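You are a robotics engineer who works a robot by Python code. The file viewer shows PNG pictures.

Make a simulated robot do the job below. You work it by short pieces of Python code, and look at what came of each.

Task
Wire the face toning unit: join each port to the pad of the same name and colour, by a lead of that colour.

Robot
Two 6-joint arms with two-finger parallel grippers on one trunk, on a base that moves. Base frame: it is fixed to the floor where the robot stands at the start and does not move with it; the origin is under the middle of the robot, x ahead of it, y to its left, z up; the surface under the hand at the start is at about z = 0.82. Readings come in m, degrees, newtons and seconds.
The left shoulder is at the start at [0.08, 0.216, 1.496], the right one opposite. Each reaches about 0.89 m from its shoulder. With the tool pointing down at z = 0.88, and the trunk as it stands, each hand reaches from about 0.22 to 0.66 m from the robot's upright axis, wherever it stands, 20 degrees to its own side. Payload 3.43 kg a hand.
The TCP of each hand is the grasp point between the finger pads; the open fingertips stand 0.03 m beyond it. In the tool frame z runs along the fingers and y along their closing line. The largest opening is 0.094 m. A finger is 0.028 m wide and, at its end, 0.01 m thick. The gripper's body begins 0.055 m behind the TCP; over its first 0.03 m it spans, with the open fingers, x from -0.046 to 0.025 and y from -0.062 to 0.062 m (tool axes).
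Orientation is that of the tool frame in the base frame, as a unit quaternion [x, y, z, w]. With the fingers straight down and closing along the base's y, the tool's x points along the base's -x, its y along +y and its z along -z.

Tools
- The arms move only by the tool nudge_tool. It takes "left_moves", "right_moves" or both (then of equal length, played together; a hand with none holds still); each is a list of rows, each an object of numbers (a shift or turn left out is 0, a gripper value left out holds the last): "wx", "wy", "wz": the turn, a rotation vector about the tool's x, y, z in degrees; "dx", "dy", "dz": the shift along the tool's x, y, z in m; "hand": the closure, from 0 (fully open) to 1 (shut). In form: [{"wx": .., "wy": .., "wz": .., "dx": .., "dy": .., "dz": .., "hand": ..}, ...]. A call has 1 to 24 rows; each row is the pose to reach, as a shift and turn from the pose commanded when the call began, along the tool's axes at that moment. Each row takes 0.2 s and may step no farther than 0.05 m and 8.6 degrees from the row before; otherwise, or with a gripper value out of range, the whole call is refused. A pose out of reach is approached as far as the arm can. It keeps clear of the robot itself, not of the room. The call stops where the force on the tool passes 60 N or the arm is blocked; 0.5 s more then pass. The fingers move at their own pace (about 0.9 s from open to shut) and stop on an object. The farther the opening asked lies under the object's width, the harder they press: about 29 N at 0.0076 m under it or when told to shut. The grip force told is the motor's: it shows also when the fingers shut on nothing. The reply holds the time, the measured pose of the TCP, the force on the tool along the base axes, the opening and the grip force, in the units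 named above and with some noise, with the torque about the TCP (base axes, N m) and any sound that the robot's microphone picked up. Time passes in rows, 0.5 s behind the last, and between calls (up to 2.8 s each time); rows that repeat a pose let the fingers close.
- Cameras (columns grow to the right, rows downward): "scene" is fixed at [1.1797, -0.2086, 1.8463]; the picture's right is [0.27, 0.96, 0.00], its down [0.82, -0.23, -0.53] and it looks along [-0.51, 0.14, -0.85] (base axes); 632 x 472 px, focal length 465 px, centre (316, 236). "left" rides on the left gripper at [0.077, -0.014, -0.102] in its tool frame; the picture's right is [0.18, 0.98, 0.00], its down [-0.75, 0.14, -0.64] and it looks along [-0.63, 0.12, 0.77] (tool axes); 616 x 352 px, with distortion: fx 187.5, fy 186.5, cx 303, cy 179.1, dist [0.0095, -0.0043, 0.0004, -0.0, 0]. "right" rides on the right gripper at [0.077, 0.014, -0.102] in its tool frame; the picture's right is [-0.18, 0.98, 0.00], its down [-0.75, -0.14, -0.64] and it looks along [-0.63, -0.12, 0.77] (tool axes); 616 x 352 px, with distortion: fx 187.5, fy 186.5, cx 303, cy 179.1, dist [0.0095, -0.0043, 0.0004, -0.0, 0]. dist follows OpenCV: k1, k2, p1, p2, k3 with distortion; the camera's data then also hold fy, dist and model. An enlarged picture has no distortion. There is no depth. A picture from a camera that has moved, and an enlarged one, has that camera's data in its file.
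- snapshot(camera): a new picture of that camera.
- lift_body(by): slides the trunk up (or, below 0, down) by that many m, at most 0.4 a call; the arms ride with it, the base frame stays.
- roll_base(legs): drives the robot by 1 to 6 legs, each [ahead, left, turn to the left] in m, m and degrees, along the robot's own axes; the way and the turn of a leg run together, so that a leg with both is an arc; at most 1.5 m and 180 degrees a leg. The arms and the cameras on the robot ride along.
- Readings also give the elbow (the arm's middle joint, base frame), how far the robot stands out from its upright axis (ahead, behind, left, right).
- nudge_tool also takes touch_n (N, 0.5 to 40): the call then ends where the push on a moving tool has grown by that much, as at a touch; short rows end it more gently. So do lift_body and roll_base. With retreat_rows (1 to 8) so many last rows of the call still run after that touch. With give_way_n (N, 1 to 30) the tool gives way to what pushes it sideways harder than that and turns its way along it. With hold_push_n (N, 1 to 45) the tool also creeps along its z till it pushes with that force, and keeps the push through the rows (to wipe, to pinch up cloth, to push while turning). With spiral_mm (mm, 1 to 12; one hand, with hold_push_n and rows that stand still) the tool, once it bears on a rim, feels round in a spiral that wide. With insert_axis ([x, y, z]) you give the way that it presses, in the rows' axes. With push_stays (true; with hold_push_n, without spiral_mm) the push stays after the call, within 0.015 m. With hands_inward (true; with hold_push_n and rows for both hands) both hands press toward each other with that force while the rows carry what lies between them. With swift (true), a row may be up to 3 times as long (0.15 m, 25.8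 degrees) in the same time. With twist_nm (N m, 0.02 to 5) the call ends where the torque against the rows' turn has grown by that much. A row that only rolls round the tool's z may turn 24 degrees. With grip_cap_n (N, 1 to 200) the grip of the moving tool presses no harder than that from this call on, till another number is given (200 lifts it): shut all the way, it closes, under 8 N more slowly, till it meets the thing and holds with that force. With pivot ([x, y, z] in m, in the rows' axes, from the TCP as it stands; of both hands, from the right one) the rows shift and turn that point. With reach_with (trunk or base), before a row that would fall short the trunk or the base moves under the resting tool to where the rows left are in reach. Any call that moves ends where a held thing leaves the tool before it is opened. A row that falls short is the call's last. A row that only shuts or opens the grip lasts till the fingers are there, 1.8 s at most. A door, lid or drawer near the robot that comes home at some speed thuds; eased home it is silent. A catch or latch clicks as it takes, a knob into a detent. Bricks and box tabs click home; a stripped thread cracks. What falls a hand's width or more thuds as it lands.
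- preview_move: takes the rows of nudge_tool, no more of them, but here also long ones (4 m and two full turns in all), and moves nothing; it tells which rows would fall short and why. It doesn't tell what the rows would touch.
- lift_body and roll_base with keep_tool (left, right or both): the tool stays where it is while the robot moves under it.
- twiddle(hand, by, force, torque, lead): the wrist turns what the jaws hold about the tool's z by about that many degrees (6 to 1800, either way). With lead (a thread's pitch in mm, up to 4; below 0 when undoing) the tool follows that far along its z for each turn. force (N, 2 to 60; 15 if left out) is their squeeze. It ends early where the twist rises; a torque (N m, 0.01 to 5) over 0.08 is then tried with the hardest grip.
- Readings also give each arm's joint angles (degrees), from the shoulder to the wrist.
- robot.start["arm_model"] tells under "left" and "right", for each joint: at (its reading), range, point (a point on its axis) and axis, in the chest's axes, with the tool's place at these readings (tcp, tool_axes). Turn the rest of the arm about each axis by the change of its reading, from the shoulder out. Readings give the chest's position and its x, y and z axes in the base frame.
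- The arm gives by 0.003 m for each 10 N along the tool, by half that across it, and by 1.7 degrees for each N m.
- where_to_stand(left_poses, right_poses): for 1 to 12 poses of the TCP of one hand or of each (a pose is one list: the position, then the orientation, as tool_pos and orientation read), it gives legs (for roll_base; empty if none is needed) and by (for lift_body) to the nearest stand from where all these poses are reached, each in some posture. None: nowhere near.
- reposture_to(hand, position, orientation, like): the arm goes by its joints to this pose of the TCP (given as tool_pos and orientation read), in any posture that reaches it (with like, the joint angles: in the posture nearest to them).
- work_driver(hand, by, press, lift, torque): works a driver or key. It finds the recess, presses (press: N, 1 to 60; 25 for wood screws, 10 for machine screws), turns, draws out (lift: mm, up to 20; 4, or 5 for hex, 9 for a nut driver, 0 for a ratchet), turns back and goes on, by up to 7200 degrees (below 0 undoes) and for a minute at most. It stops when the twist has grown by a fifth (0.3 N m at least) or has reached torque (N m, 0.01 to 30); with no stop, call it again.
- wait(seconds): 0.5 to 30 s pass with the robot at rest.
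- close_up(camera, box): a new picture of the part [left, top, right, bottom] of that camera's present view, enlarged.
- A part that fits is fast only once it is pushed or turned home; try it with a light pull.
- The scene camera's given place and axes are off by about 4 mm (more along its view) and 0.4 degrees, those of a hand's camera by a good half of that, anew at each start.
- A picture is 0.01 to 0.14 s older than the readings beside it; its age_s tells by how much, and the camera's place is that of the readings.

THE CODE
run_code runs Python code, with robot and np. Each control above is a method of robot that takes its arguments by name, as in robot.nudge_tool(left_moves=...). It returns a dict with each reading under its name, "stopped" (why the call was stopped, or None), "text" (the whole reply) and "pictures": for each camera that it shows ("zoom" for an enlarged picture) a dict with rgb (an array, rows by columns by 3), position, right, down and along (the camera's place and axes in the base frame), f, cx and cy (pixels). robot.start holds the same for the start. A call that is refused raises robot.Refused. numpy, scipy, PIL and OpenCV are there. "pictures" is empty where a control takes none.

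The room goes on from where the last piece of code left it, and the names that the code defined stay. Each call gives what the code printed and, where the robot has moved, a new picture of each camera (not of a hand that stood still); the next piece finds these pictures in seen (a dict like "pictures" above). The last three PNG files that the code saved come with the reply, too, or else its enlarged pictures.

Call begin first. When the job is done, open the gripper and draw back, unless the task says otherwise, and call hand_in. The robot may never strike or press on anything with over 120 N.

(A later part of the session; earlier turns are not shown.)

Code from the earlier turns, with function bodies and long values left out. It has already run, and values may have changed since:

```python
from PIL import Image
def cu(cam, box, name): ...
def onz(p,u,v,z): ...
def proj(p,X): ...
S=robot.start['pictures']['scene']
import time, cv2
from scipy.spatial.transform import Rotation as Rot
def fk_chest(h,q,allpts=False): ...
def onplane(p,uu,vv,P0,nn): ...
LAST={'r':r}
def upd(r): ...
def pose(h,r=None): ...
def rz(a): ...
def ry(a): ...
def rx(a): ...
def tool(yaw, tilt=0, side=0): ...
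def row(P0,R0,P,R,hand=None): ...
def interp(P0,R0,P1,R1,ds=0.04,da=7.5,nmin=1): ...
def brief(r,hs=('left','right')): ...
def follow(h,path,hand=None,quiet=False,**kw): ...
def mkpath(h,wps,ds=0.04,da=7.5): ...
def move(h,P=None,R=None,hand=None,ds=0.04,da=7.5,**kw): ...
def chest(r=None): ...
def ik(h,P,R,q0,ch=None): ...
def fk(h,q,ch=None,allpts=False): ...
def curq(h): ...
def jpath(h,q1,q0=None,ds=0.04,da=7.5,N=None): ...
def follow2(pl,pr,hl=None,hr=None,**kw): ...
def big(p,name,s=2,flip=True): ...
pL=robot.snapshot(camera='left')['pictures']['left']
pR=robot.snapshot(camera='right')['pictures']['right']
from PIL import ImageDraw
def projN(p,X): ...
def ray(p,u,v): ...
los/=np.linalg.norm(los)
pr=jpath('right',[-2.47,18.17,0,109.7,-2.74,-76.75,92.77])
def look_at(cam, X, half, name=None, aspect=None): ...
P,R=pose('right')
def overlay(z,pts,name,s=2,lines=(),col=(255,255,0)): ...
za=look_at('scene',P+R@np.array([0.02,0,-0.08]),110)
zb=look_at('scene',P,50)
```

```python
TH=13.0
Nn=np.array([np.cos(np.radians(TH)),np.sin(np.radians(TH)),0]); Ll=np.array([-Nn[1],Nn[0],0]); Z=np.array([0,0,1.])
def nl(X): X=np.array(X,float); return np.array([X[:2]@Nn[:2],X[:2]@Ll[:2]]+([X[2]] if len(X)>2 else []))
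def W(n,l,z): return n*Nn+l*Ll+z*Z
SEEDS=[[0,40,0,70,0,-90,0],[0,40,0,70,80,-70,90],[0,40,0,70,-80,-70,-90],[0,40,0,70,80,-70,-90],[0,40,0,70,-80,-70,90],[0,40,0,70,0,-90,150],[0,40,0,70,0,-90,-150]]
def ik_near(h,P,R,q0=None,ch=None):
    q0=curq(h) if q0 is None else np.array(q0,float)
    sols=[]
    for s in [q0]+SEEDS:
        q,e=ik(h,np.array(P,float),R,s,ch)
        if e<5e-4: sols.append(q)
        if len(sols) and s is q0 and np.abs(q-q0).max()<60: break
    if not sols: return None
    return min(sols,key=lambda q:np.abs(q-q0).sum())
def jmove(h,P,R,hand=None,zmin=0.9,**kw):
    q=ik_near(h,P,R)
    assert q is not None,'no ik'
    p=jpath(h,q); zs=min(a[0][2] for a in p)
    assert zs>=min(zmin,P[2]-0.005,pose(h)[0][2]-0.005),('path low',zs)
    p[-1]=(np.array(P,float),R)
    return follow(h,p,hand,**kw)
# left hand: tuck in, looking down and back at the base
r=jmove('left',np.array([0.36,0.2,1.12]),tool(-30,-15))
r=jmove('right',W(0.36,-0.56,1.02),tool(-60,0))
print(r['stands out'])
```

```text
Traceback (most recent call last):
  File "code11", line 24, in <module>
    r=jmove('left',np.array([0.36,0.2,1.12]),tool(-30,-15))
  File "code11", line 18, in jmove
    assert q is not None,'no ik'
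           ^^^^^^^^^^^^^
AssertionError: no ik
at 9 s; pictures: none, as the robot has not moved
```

```python
r=jmove('left',np.array([0.40,0.2,1.1]),tool(0,25))
r=jmove('right',W(0.36,-0.52,1.0),tool(-45,0))
print(r['stands out'])
```

```text
t=13.5 stop=None
 left p=[0.4009, 0.1995, 1.1012] F=[-0.1, -0.2, 1.0] M=[0.02, 0.0, -0.01] open=0.0940 grip=0.2 q=[-3.9, -13.4, 0.0, 138.4, -1.5, -99.8, 3.1]
t=16.9 stop=None
 right p=[0.4666, -0.4255, 1.0] F=[1.3, -0.4, -0.4] M=[0.01, 0.04, 0.02] open=0.0942 grip=0.0 q=[28.6, 14.0, 0.0, 91.9, 0.4, -105.8, 16.4]
[0.521, 0.332, 0.304, 0.48]
at 17 s; pictures: scene, right, left
```

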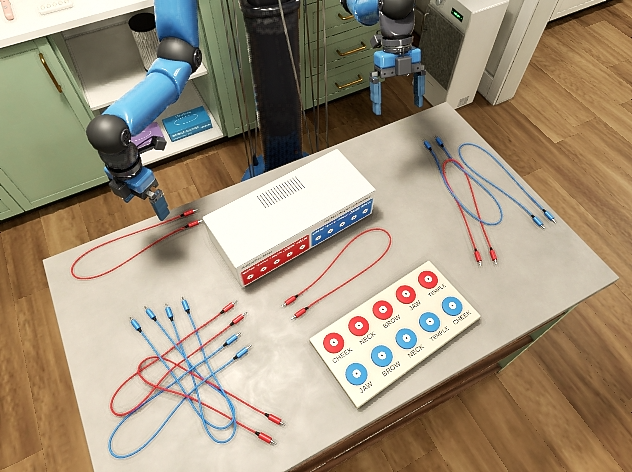

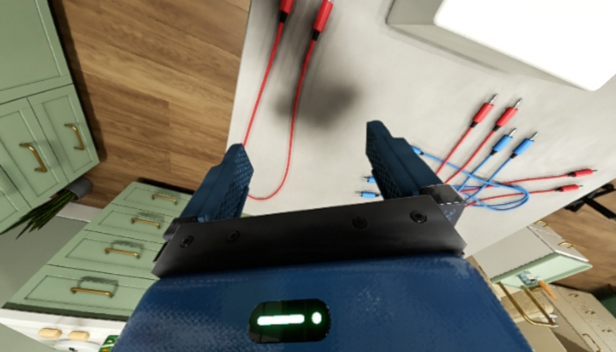

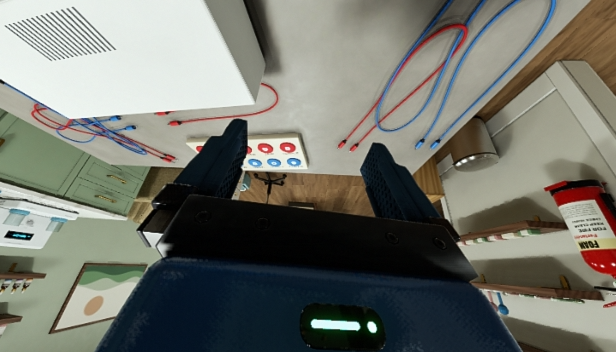

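```python
def ortho(ps,n0,n1,l0,l1,z,name,res=0.0005,grid=0.05,marks=()):
    # top view as seen from the far side: picture right = +l, picture down = +n
    if isinstance(ps,dict): ps=[ps]
    ns=np.arange(n0,n1,res); ls=np.arange(l0,l1,res); LL,NN=np.meshgrid(ls,ns)
    X=NN[...,None]*Nn+LL[...,None]*Ll+z*Z
    out=np.zeros(X.shape,np.uint8)
    for p in ps:
        uv=np.nan_to_num(projN(p,X),nan=-1e4).astype(np.float32); H,Wd=p['rgb'].shape[:2]
        m=(uv[...,0]>=0)&(uv[...,0]<=Wd-1)&(uv[...,1]>=0)&(uv[...,1]<=H-1)
        im=cv2.remap(np.ascontiguousarray(p['rgb']),uv[...,0],uv[...,1],cv2.INTER_CUBIC); out[m]=im[m]
    raw=out.copy()
    if name:
        im=Image.fromarray(out); d=ImageDraw.Draw(im)
        for a in np.arange(np.ceil(n0/grid-1e-6),n1/grid)*grid:
            d.text((2,(a-n0)/res-5),'%.2f'%a,fill=(255,255,0))
            for b in np.arange(np.ceil(l0/grid-1e-6),l1/grid)*grid:
                x,y=(b-l0)/res,(a-n0)/res; d.line([x-2,y,x+2,y],fill=(0,120,0)); d.line([x,y-2,x,y+2],fill=(0,120,0))
        for b in np.arange(np.ceil(l0/grid-1e-6),l1/grid)*grid: d.text(((b-l0)/res-12,2),'%.2f'%b,fill=(255,255,0))
        for M in marks:
            a,b=nl(M)[:2]; x,y=(b-l0)/res,(a-n0)/res; d.line([x-4,y-4,x+4,y+4],fill=(0,255,0)); d.line([x-4,y+4,x+4,y-4],fill=(0,255,0))
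        im.save(name+'.png')
    return raw
def snap(cam): return robot.snapshot(camera=cam)['pictures'][cam]
def zoom(cam,box): return robot.close_up(camera=cam,box=[float(b) for b in box])['pictures']['zoom']
r=upd(robot.lift_body(by=-0.1)) if False else None
r=move('right',W(0.45,-0.52,0.96),tool(TH-90,0),hand=0.65)
zz=[snap('right'),zoom('right',[150,0,450,171])]
ortho(zz,0.25,0.62,-0.82,-0.35,0.823,'a')
r=move('right',W(0.45,-0.52,0.865))
r=move('right',W(0.45,-0.52,0.84),ds=0.002,touch_n=3)
r=upd(robot.wait(seconds=0.5)); brief(r,['right'])
r=move('right',W(0.45,-0.52,0.92))
```

```text
t=18.5 stop=None
 right p=[0.5559, -0.4054, 0.9578] F=[-0.2, 0.4, 1.2] M=[0.01, 0.01, 0.0] open=0.0325 grip=0.0 q=[21.8, 26.1, 0.0, 66.4, 0.1, -92.2, 55.5]
t=19.7 stop=None
 right p=[0.5556, -0.4052, 0.8662] F=[0.2, -0.3, 0.7] M=[0.02, -0.01, 0.0] open=0.0325 grip=0.0 q=[21.8, 32.1, 0.0, 39.0, 0.1, -70.8, 55.3]
t=22.2 stop=stopped in row 10 (right hand): the force on the tool changed by as much as was asked; the commanded pose now lies on the row's line, as far along as the tool got
 right p=[0.5561, -0.4062, 0.8504] F=[-0.3, -0.4, 2.3] M=[0.01, 0.02, 0.01] open=0.0326 grip=0.6 q=[21.8, 34.9, 0.0, 30.8, 0.1, -65.5, 55.4]
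  !! off target by 0.0104 m 0.1 deg
t=22.8 stop=None
 right p=[0.5565, -0.4063, 0.8504] F=[0.09, 0.91, 1.21] M=[0.02, 0.05, 0.03] open=0.0326 grip=0.4 q=[21.8, 34.9, 0.0, 30.8, 0.1, -65.5, 55.3]
t=23.8 stop=None
 right p=[0.5577, -0.4054, 0.9197] F=[-0.2, 0.3, 0.7] M=[0.02, 0.01, 0.0] open=0.0325 grip=0.0 q=[21.7, 27.3, 0.0, 57.4, 0.1, -84.7, 55.5]
at 24 s; pictures: scene, right, a.png
```

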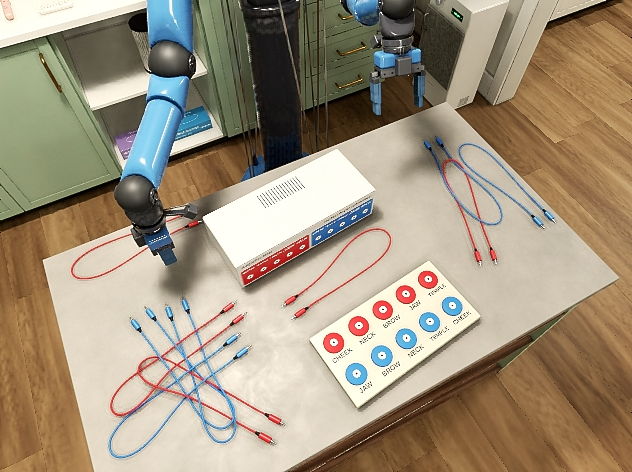

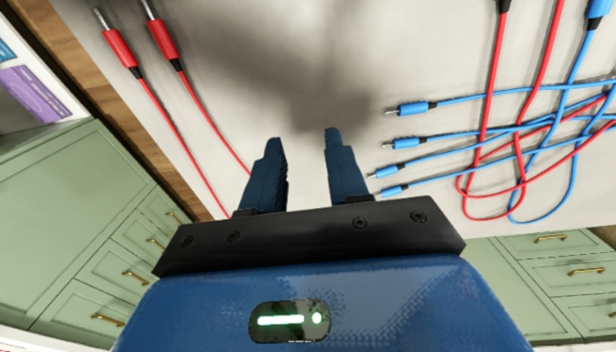

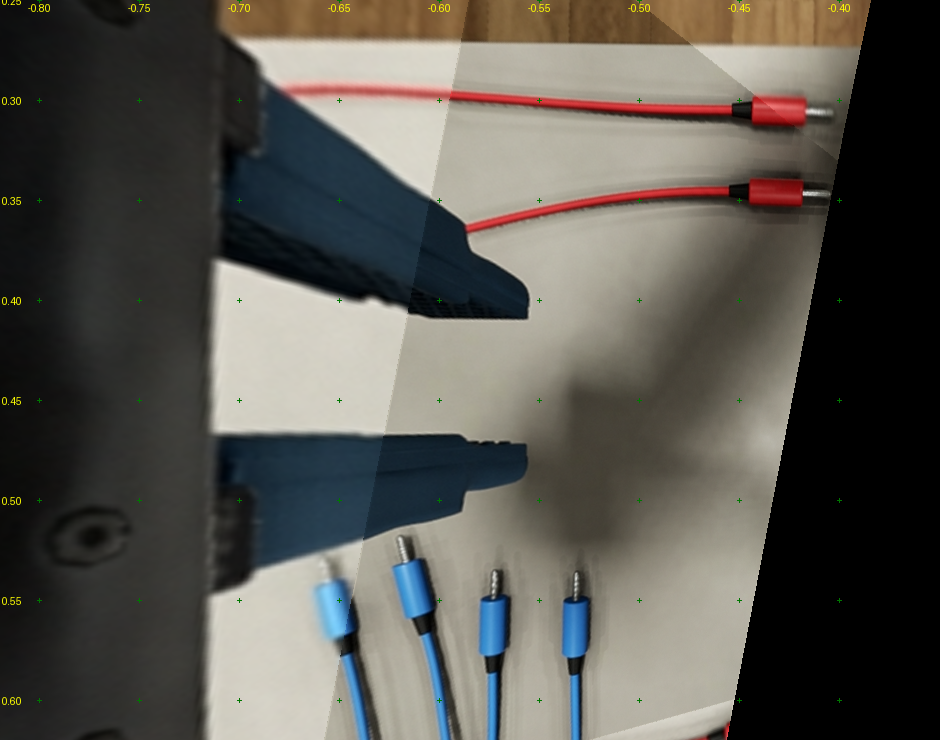

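```python
ZT=0.820
def settle(h,P=None,R=None,tol=0.0003,n=3,hand=None):
    for k in range(n):
        upd(robot.wait(seconds=0.5))
        P0,R0=pose(h)
        if P is None: return
        Rr=R0 if R is None else R
        if np.linalg.norm(P0-P)<tol and np.degrees(Rot.from_matrix(R0.T@Rr).magnitude())<0.2: return
        rw=row(P0,R0,np.array(P),Rr,hand)
        upd(robot.nudge_tool(**{h+'_moves':[rw,rw]}))
Rg=tool(TH-90+17,0)
r=move('right',W(0.372,-0.61,0.90),Rg)
r=move('right',W(0.372,-0.61,0.86),Rg,ds=0.01)
settle('right',W(0.372,-0.61,0.8512),Rg); brief(LAST['r'],['right'])
z=zoom('right',[230,90,390,181]); Image.fromarray(z['rgb']).save('a.png')
```

```text
t=25.1 stop=None
 right p=[0.498, -0.5091, 0.9006] F=[-0.7, 0.4, 0.3] M=[-0.01, -0.04, -0.03] open=0.0325 grip=0.3 q=[35.1, 27.8, 0.0, 53.1, 0.0, -80.8, 25.0]
t=26.5 stop=None
 right p=[0.5001, -0.5113, 0.8602] F=[0.3, -0.1, 0.0] M=[0.04, 0.0, 0.01] open=0.0325 grip=0.1 q=[35.2, 33.2, 0.0, 36.0, -0.1, -69.2, 25.0]
t=29.8 stop=None
 right p=[0.5003, -0.5107, 0.8503] F=[0.4, 0.0, -0.4] M=[-0.01, 0.0, 0.0] open=0.0325 grip=0.0 q=[35.0, 35.0, 0.0, 31.0, -0.1, -65.9, 25.2]
at 30 s; pictures: scene, right, a.png
```

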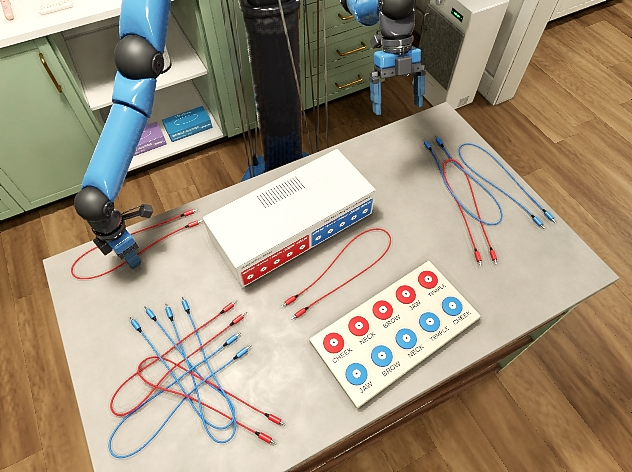

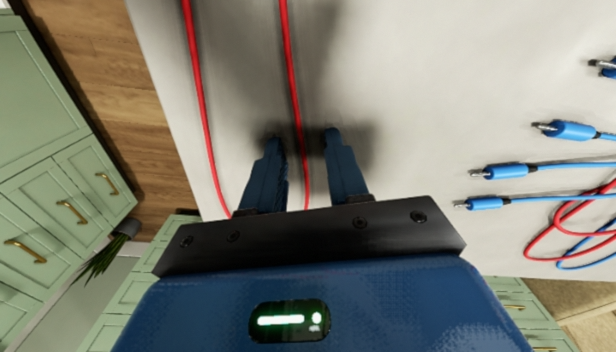

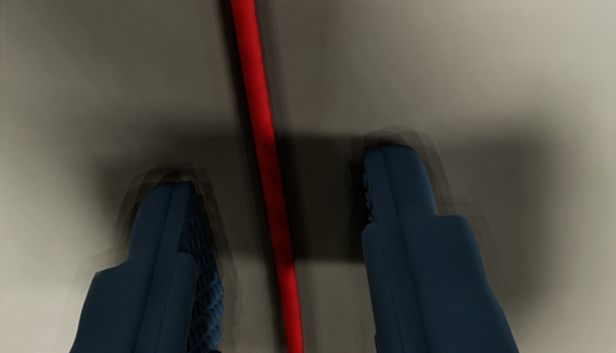

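```python
def grip(h,val,n=2,**kw):
    r=upd(robot.nudge_tool(**{h+'_moves':[{'hand':float(val)}]*n},**kw)); return r
r=grip('right',1.0,3); brief(r,['right'])
r=move('right',W(0.39,-0.60,0.95),ds=0.015)
z=look_at('scene',W(0.37,-0.58,0.86),90,'a')
```

```text
t=31.1 stop=None
 right p=[0.5, -0.5122, 0.8512] F=[-0.04, 0.07, 0.08] M=[0.02, -0.02, -0.01] open=0.0033 grip=28.8 q=[35.1, 35.2, 0.0, 30.5, -0.1, -65.7, 25.2]
t=33.0 stop=None
 right p=[0.5155, -0.4968, 0.9519] F=[-0.8, 0.5, 0.8] M=[-0.03, -0.01, -0.01] open=0.0033 grip=29.3 q=[32.8, 27.5, 0.0, 63.0, -0.1, -90.4, 27.4]
at 33 s; pictures: scene, right, a.png
```

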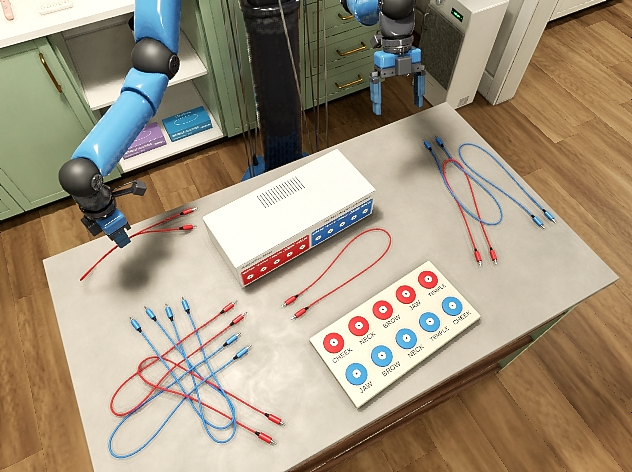

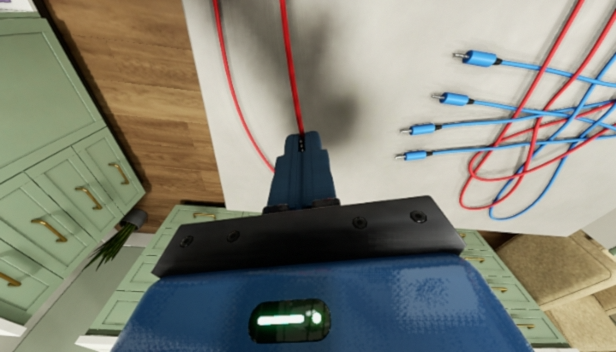

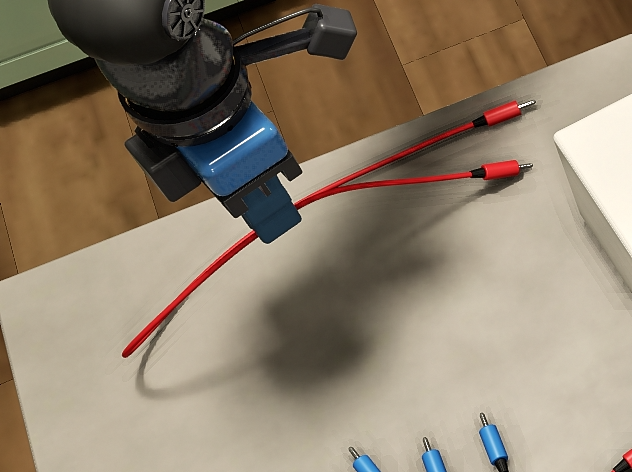

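```python
p=jpath('right',[25,30,0,80,0,-108,40],ds=0.015); print(p[-1][0],nl(p[-1][0]))
r=follow('right',p)
p=jpath('right',[22,45,0,88,0,-110,50],ds=0.015); print(p[-1][0],nl(p[-1][0]))
r=follow('right',p)
z=look_at('scene',W(0.4,-0.55,1.0),130,'a')
```

```text
[ 0.5606 -0.4401  1.0692] [ 0.4472 -0.5549  1.0692]
t=35.9 stop=None
 right p=[0.5582, -0.4388, 1.0667] F=[-0.1, 0.7, 0.2] M=[0.02, -0.02, 0.0] open=0.0033 grip=29.3 q=[25.2, 29.5, 0.0, 80.5, 0.3, -108.1, 39.9]
[ 0.6538 -0.4477  1.2663] [ 0.5364 -0.5833  1.2663]
t=39.6 stop=None
 right p=[0.6539, -0.4489, 1.268] F=[0.4, -0.2, -0.7] M=[0.02, -0.05, -0.02] open=0.0032 grip=29.1 q=[22.1, 45.1, 0.0, 88.2, 0.2, -110.3, 50.0]
at 40 s; pictures: scene, right, a.png
```

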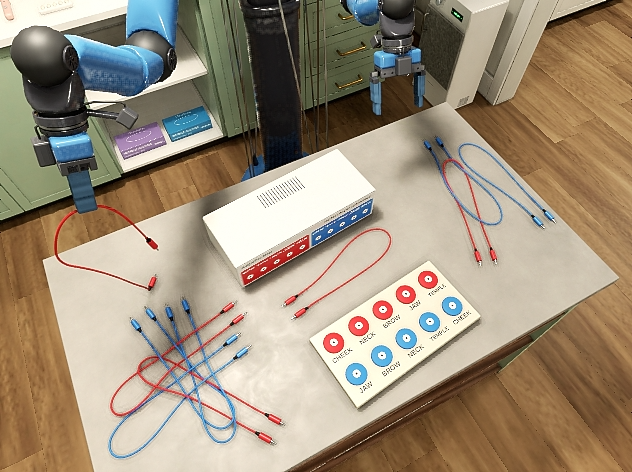

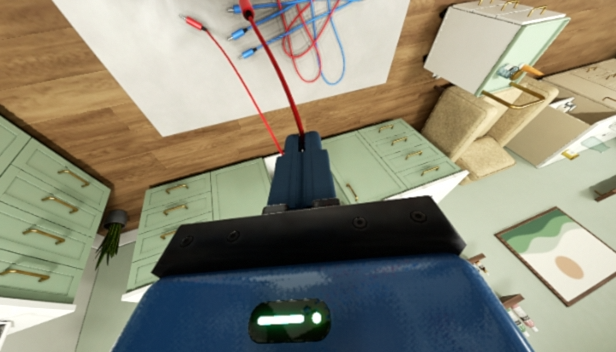

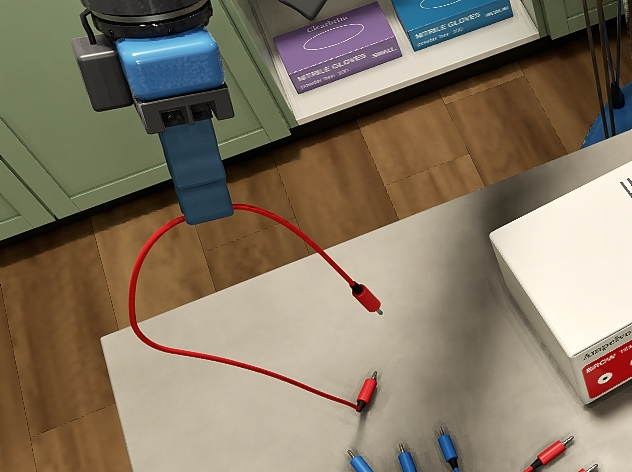

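```python
p=jpath('right',[8,58,0,92,0,-112,70],ds=0.012); print(p[-1][0],nl(p[-1][0]))
r=follow('right',p)
# left hand: look back at the base and the floor to the left
r=jmove('left',np.array([0.40,0.32,1.05]),tool(60,10))
print(r['stands out'])
```

```text
[ 0.7167 -0.3051  1.4299] [ 0.6297 -0.4585  1.4299]
t=45.1 stop=None
 right p=[0.716, -0.3049, 1.4297] F=[-0.1, 0.2, -0.1] M=[0.02, 0.01, 0.01] open=0.0033 grip=29.2 q=[7.9, 57.8, 0.0, 92.4, -0.2, -112.2, 70.2]
t=47.5 stop=None
 left p=[0.3994, 0.3199, 1.0483] F=[-0.2, 0.6, 0.3] M=[0.0, -0.01, -0.02] open=0.0940 grip=0.0 q=[13.7, -3.5, 0.0, 122.1, -7.6, -111.6, 43.0]
[0.747, 0.332, 0.364, 0.347]
at 48 s; pictures: scene, right, left
```

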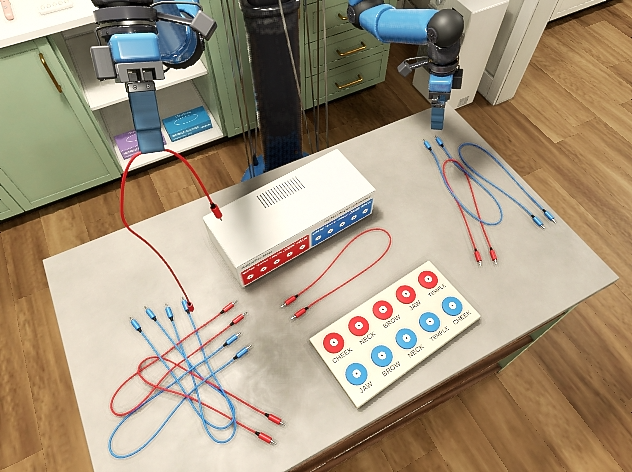

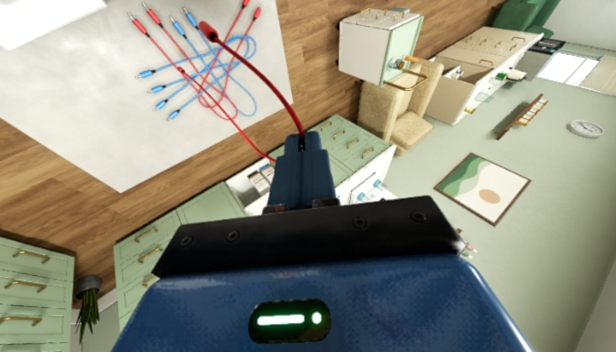

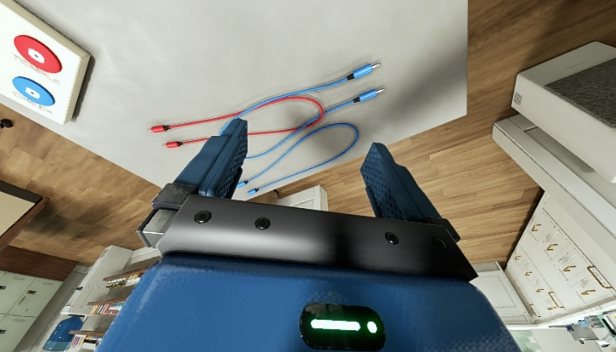

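```python
def tri(obs):
    A=np.zeros((3,3)); b=np.zeros(3); rs=[]
    for p,u,v in obs:
        o,d=ray(p,u,v); M=np.eye(3)-np.outer(d,d); A+=M; b+=M@o; rs.append((o,M))
    X=np.linalg.solve(A,b); return X,[float(np.linalg.norm(M@(X-o))) for o,M in rs]
print(tri([(seen['scene'],190,305),(seen['right'],181,70)]))
for q in [(512,107),(517,76),(492,137),(497,122)]: print(nl(onz(seen['left'],*q,0.0)))
print('corner',nl(onz(seen['left'],467,114,0.82)))
r=jmove('left',np.array([0.25,0.66,1.0]),tool(225,0))
big(snap('left'),'a',2,False)
```

```text
(array([ 0.7324, -0.3566,  0.9555]), [0.0012110721856819456, 0.0012110721856820061])
[-0.3302  1.3282  0.    ]
[-0.3253  1.1111  0.    ]
[-0.2483  1.5457  0.    ]
[-0.2646  1.4128  0.    ]
corner [0.2671 0.4503 0.82  ]
t=54.3 stop=None
 left p=[0.2495, 0.6593, 1.0013] F=[0.1, -0.1, 0.1] M=[0.02, 0.0, -0.01] open=0.0940 grip=0.0 q=[69.2, 19.5, 0.0, 84.5, 0.2, -103.6, 156.2]
at 54 s; pictures: scene, left, a.png
```

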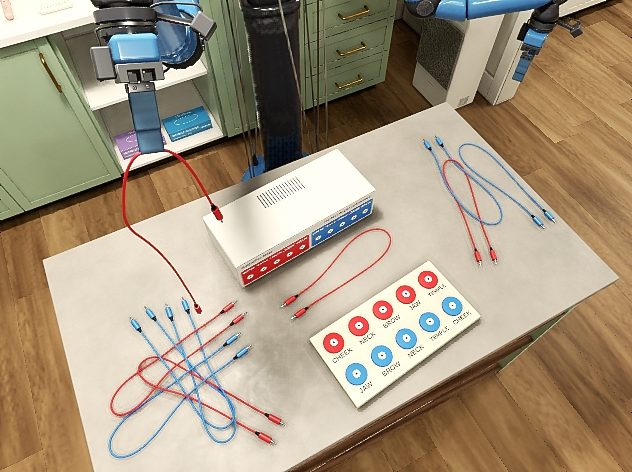

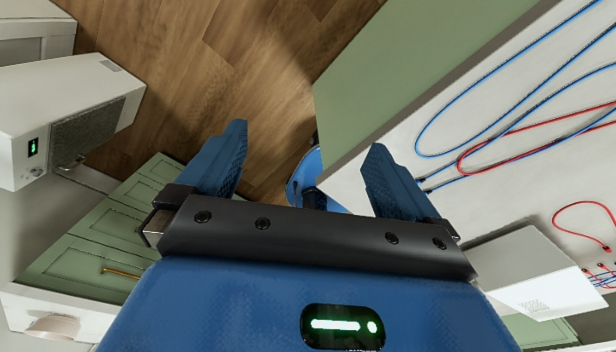

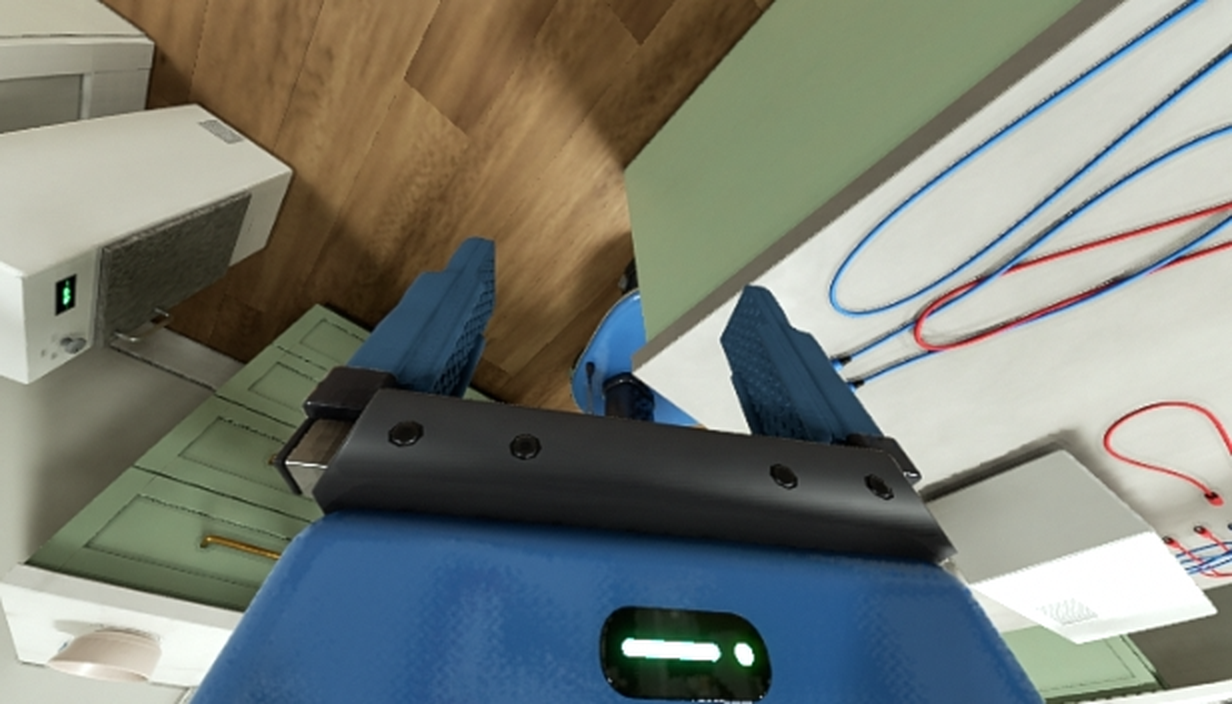

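```python
print(nl(onz(seen['left'],313,87,0.0)))
r=follow('left',jpath('left',[0,15,0,105,0,-110,0]))
r=follow('right',jpath('right',[0,60,0,97,0,-113,70],ds=0.012))
print(r['stands out'])
def base():
    cp,C=chest(); return nl(cp)[0],nl(cp)[1],np.degrees(np.arctan2(C[1,0],C[0,0]))-TH
def wrap(a): return (a+180)%360-180
def legs_for(wps):
    n,l,hd=base(); legs=[]
    for n1,l1,h1 in wps:
        t=wrap(h1-hd); d=np.array([n1-n,l1-l]); a=np.radians(hd+t/2)
        k=1 if abs(t)<1e-3 else np.radians(t/2)/np.sin(np.radians(t/2))
        legs.append([float(k*(d[0]*np.cos(a)+d[1]*np.sin(a))),float(k*(-d[0]*np.sin(a)+d[1]*np.cos(a))),float(t)])
        n,l,hd=n1,l1,h1
    return legs
def drive(wps,**kw):
    r=upd(robot.roll_base(legs=legs_for(wps),**kw)); print('stop',r['stopped'],'base',np.round(base(),3),r['robot x, y, heading'],r['chest position']); return r
r=drive([(-0.13,0,-13)])
r=drive([(-0.13,0.45,0)])
print(r['text'])
```

```text
[0.2972 0.4192 0.    ]
t=62.1 stop=None
 left p=[0.5376, 0.2175, 1.0791] F=[-0.3, -0.3, -0.3] M=[0.02, -0.01, 0.02] open=0.0940 grip=0.0 q=[0.2, 14.8, 0.0, 105.2, -0.3, -110.0, -0.2]
t=64.5 stop=None
 right p=[0.7109, -0.2149, 1.4757] F=[-0.2, 0.1, -0.4] M=[-0.06, 0.03, -0.02] open=0.0033 grip=28.9 q=[-0.1, 59.8, 0.0, 97.6, -0.6, -113.4, 69.8]
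[0.743, 0.332, 0.305, 0.304]
stop None base [ -0.131  -0.    -13.011] [-0.1208, -0.0329, 0.2] [-0.128, -0.0299, 1.4952]
stop None base [-0.125  0.451 -0.209] [-0.2258, 0.4148, 12.5] [-0.2234, 0.4109, 1.4957]
time_s: 69.8
left_tool_pos: [0.253, 0.7421, 1.0794]
left_orientation: [-0.113, 0.99, 0.013, 0.086]
left_wrist_force: [-0.3, -0.4, 0.1]
left_moment: [0.0, -0.02, 0.02]
left_opening: 0.094
left_gripper_force: 0.0
left_joint angles: [0.1, 14.8, 0.0, 105.3, -0.2, -110.0, 0.0]
left_elbow: [-0.0654, 0.6704, 1.1563]
right_tool_pos: [0.518, 0.3557, 1.4774]
right_orientation: [0.445, 0.814, 0.245, 0.283]
right_wrist_force: [-0.2, -0.4, 0.1]
right_moment: [0.0, -0.01, -0.01]
right_opening: 0.0033
right_gripper_force: 29.0
right_joint angles: [0.0, 59.8, 0.0, 97.6, -0.6, -113.5, 69.8]
right_elbow: [0.2229, 0.2963, 1.3462]
trunk travel left (down, up): [-0.827, 0.013]
robot x, y, heading: [-0.2258, 0.4148, 12.5]
stands out: [0.743, 0.385, 0.381, 0.375]
chest position: [-0.2234, 0.4109, 1.4957]
chest axes: [[0.9752, 0.2214, -0.0007], [-0.2214, 0.9752, 0.002], [0.0011, -0.0018, 1.0]]
at 70 s; pictures: scene, right, left
```

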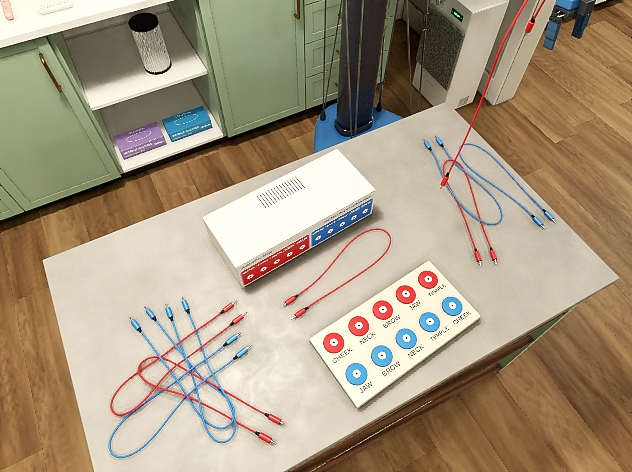

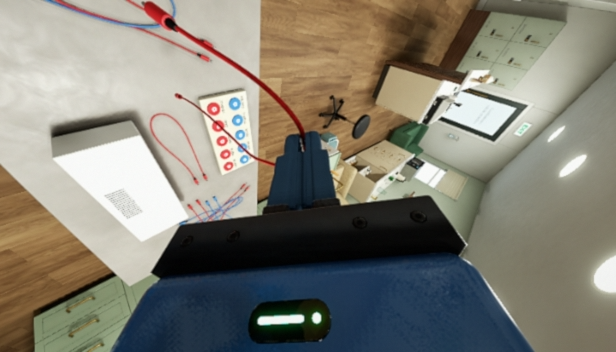

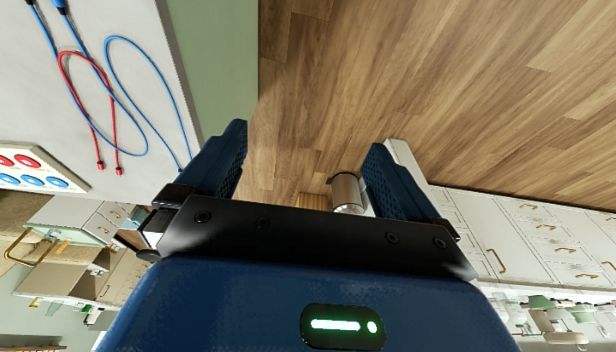

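```python
r=drive([(0.27,0.85,-90)])
print(r['stands out'])
r=drive([(0.55,0.85,-90)])
za=snap('left'); zb=snap('right')
z=look_at('scene',W(0.58,0.28,0.82),80,'a')
```

```text
stop None base [  0.272   0.86  -89.267] [0.0714, 0.9001, -76.1] [0.0712, 0.8993, 1.4955]
[0.743, 0.383, 0.358, 0.33]
stop None base [  0.548   0.85  -89.95 ] [0.3464, 0.9503, -76.8] [0.343, 0.9518, 1.4959]
at 80 s; pictures: scene, right, left, a.png
```

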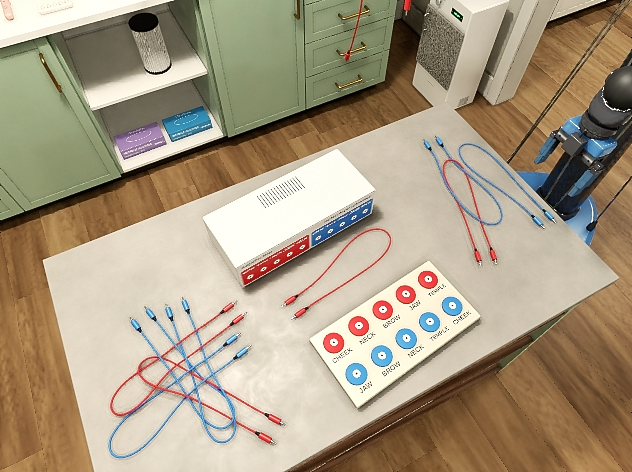

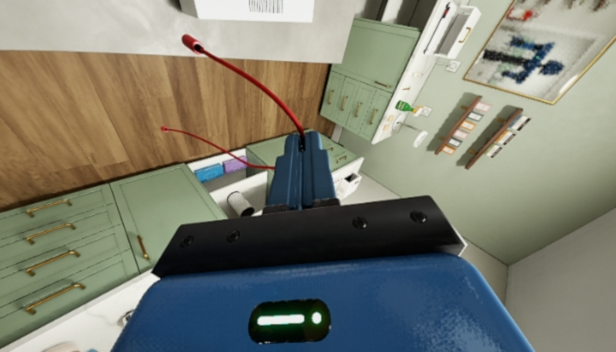

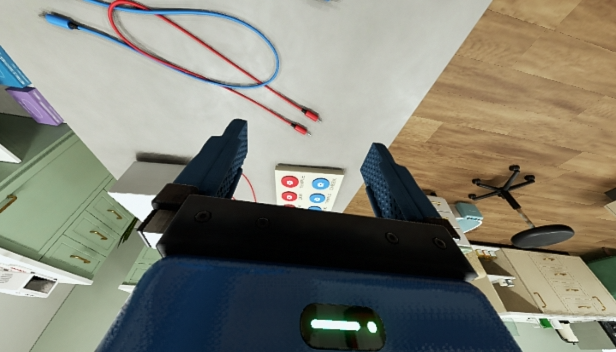

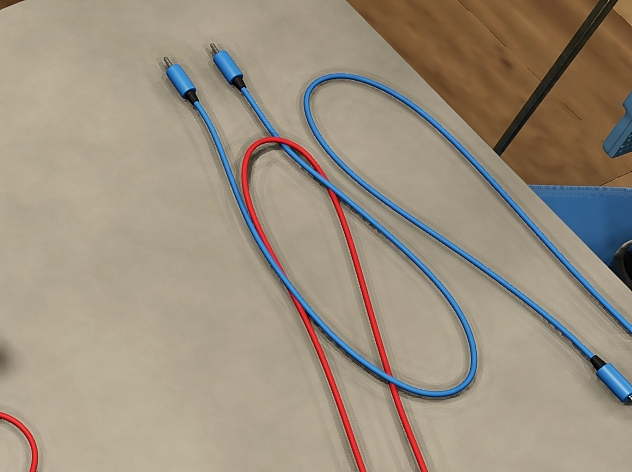

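```python
r=drive([(1.0,0.84,-90)])
r=drive([(1.283,0.723,-135)])
print(r['stands out'])
```

```text
stop None base [  0.996   0.839 -89.98 ] [0.7869, 1.0455, -77.0] [0.7818, 1.0411, 1.4953]
stop None base [   1.286    0.723 -135.799] [1.0884, 0.9933, -123.0] [1.09, 0.9936, 1.4949]
[0.743, 0.4, 0.365, 0.332]
at 89 s; pictures: scene, right, left
```

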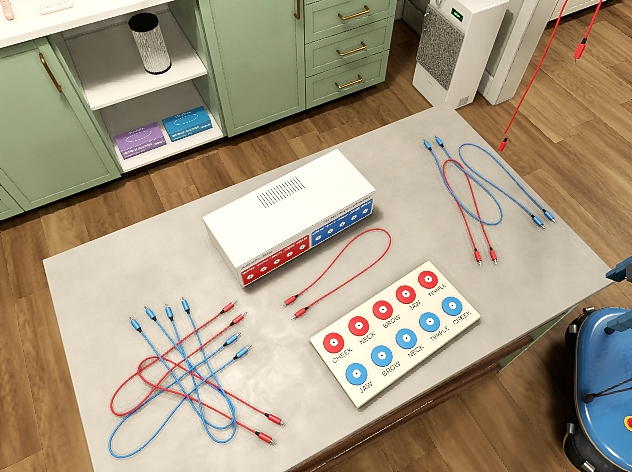

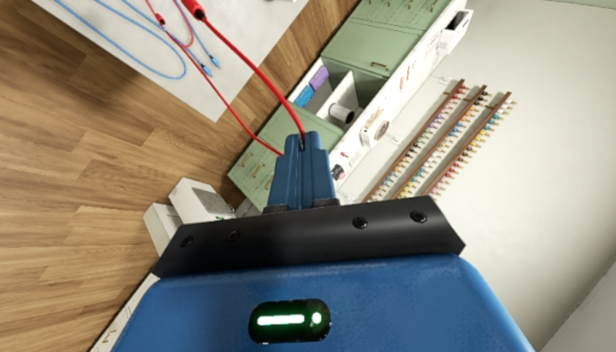

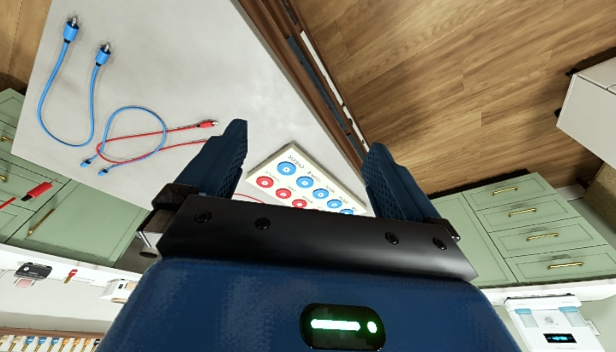

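```python
if LAST['r']['stopped'] is None:
    r=drive([(1.42,0.44,-180)])
    r=drive([(1.42,0.05,-180)])
```

```text
stop None base [   1.424    0.435 -179.154] [1.2881, 0.7453, -166.2] [1.2896, 0.7442, 1.4954]
stop None base [   1.42     0.052 -179.821] [1.3755, 0.3643, -166.8] [1.3717, 0.3698, 1.4951]
at 98 s; pictures: scene, right, left
```

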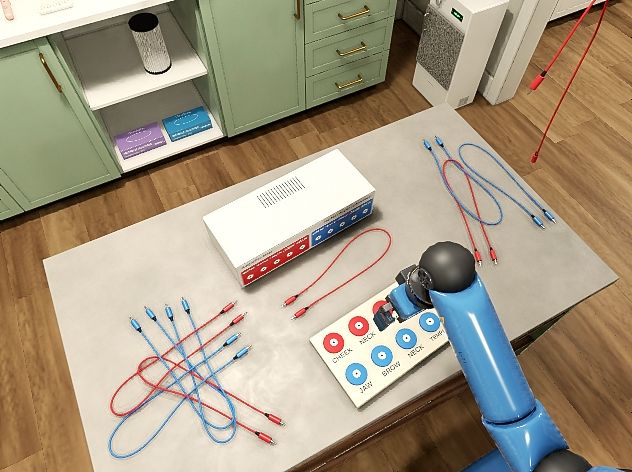

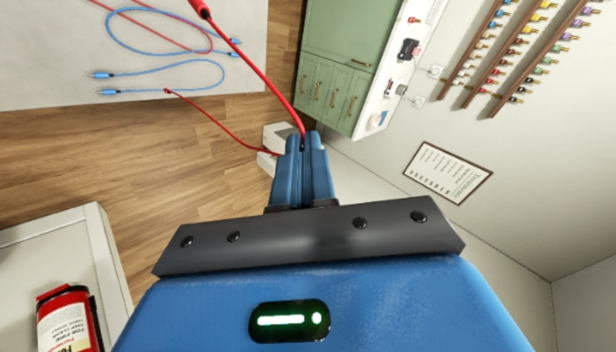

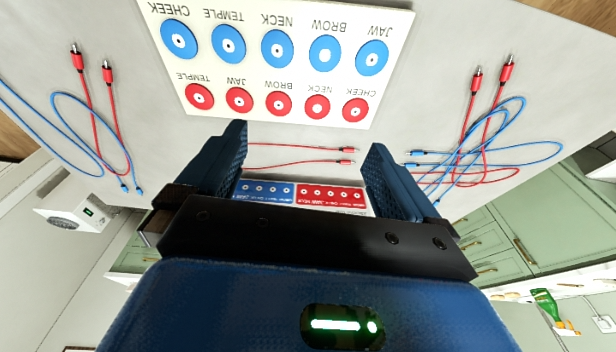

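```python
r=jmove('left',W(1.07,-0.40,1.0),tool(TH+90,0))
big(snap('left'),'a',2,True)
```

```text
t=104.2 stop=None
 left p=[1.1329, -0.1519, 0.9983] F=[0.4, -0.6, -0.1] M=[0.02, -0.01, 0.02] open=0.0940 grip=0.0 q=[40.6, 1.8, 0.0, 107.4, 0.1, -109.5, -130.6]
at 104 s; pictures: scene, left, a.png
```

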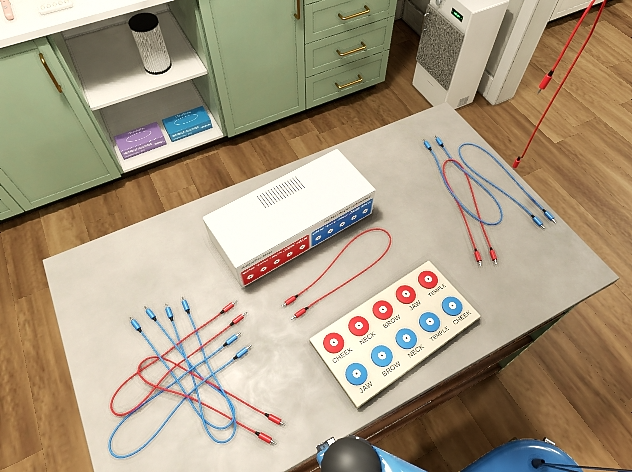

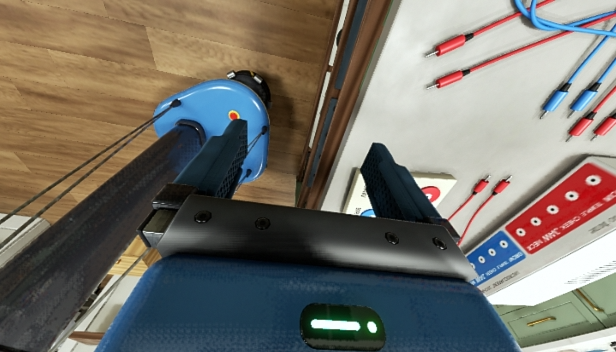

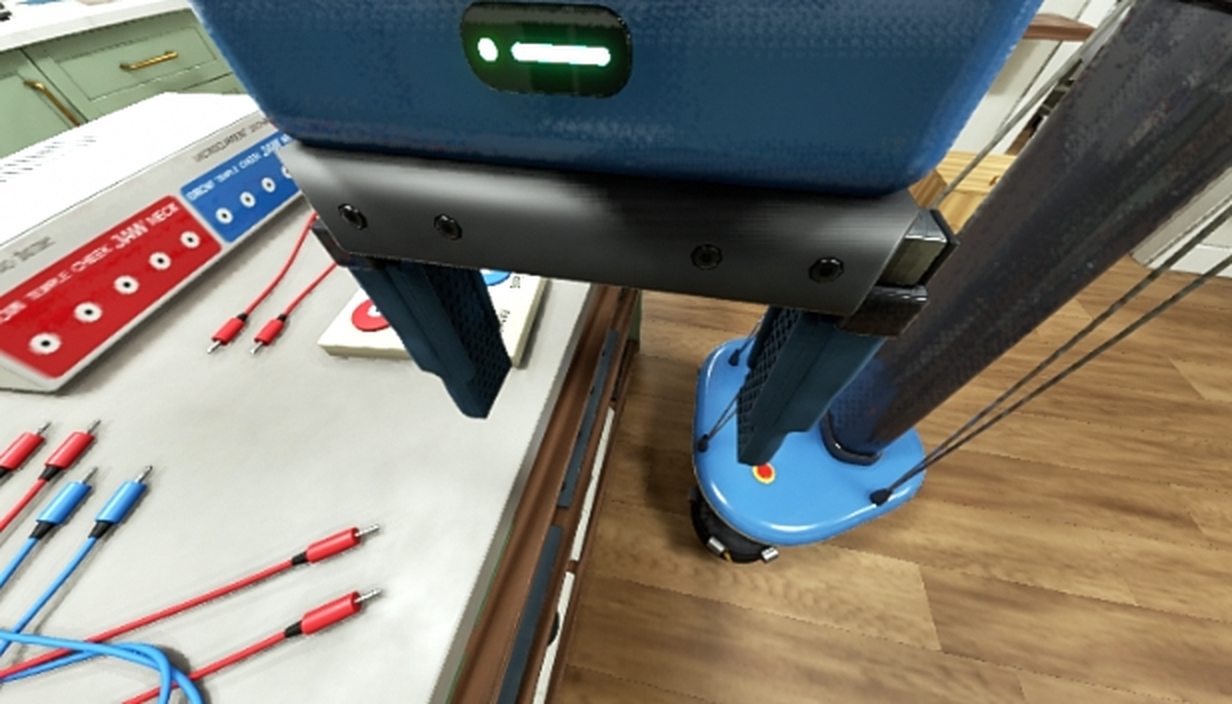

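```python
v1=snap('left'); z1v=zoom('left',[200,0,420,125])
r=jmove('left',W(1.18,-0.55,1.0),tool(TH+100,0))
v2=snap('left')
big(v2,'a',2,False); big(z1v,'b',2,False)
for q,zz in [((268,110),0.2),((268,110),0.3),((271,92),0.05),((297,205),0.0),((340,25),0),((340,25),0.2),((340,25),0.4)]: print(q,zz,nl(onz(v1,*q,zz)))
```

```text
t=109.6 stop=None
 left p=[1.2735, -0.2712, 1.0007] F=[-0.3, -0.3, -0.6] M=[0.02, 0.01, -0.01] open=0.0940 grip=0.0 q=[66.7, 10.2, 0.0, 97.2, 0.2, -107.5, -147.1]
(268, 110) 0.2 [ 1.1914 -0.1291  0.2   ]
(268, 110) 0.3 [ 1.1796 -0.1681  0.3   ]
(271, 92) 0.05 [ 1.2004 -0.1687  0.05  ]
(297, 205) 0.0 [0.9081 0.7325 0.    ]
(340, 25) 0 [ 0.923  -0.4991  0.    ]
(340, 25) 0.2 [ 0.9523 -0.4957  0.2   ]
(340, 25) 0.4 [ 0.9817 -0.4924  0.4   ]
at 110 s; pictures: scene, left, a.png, b.png
```

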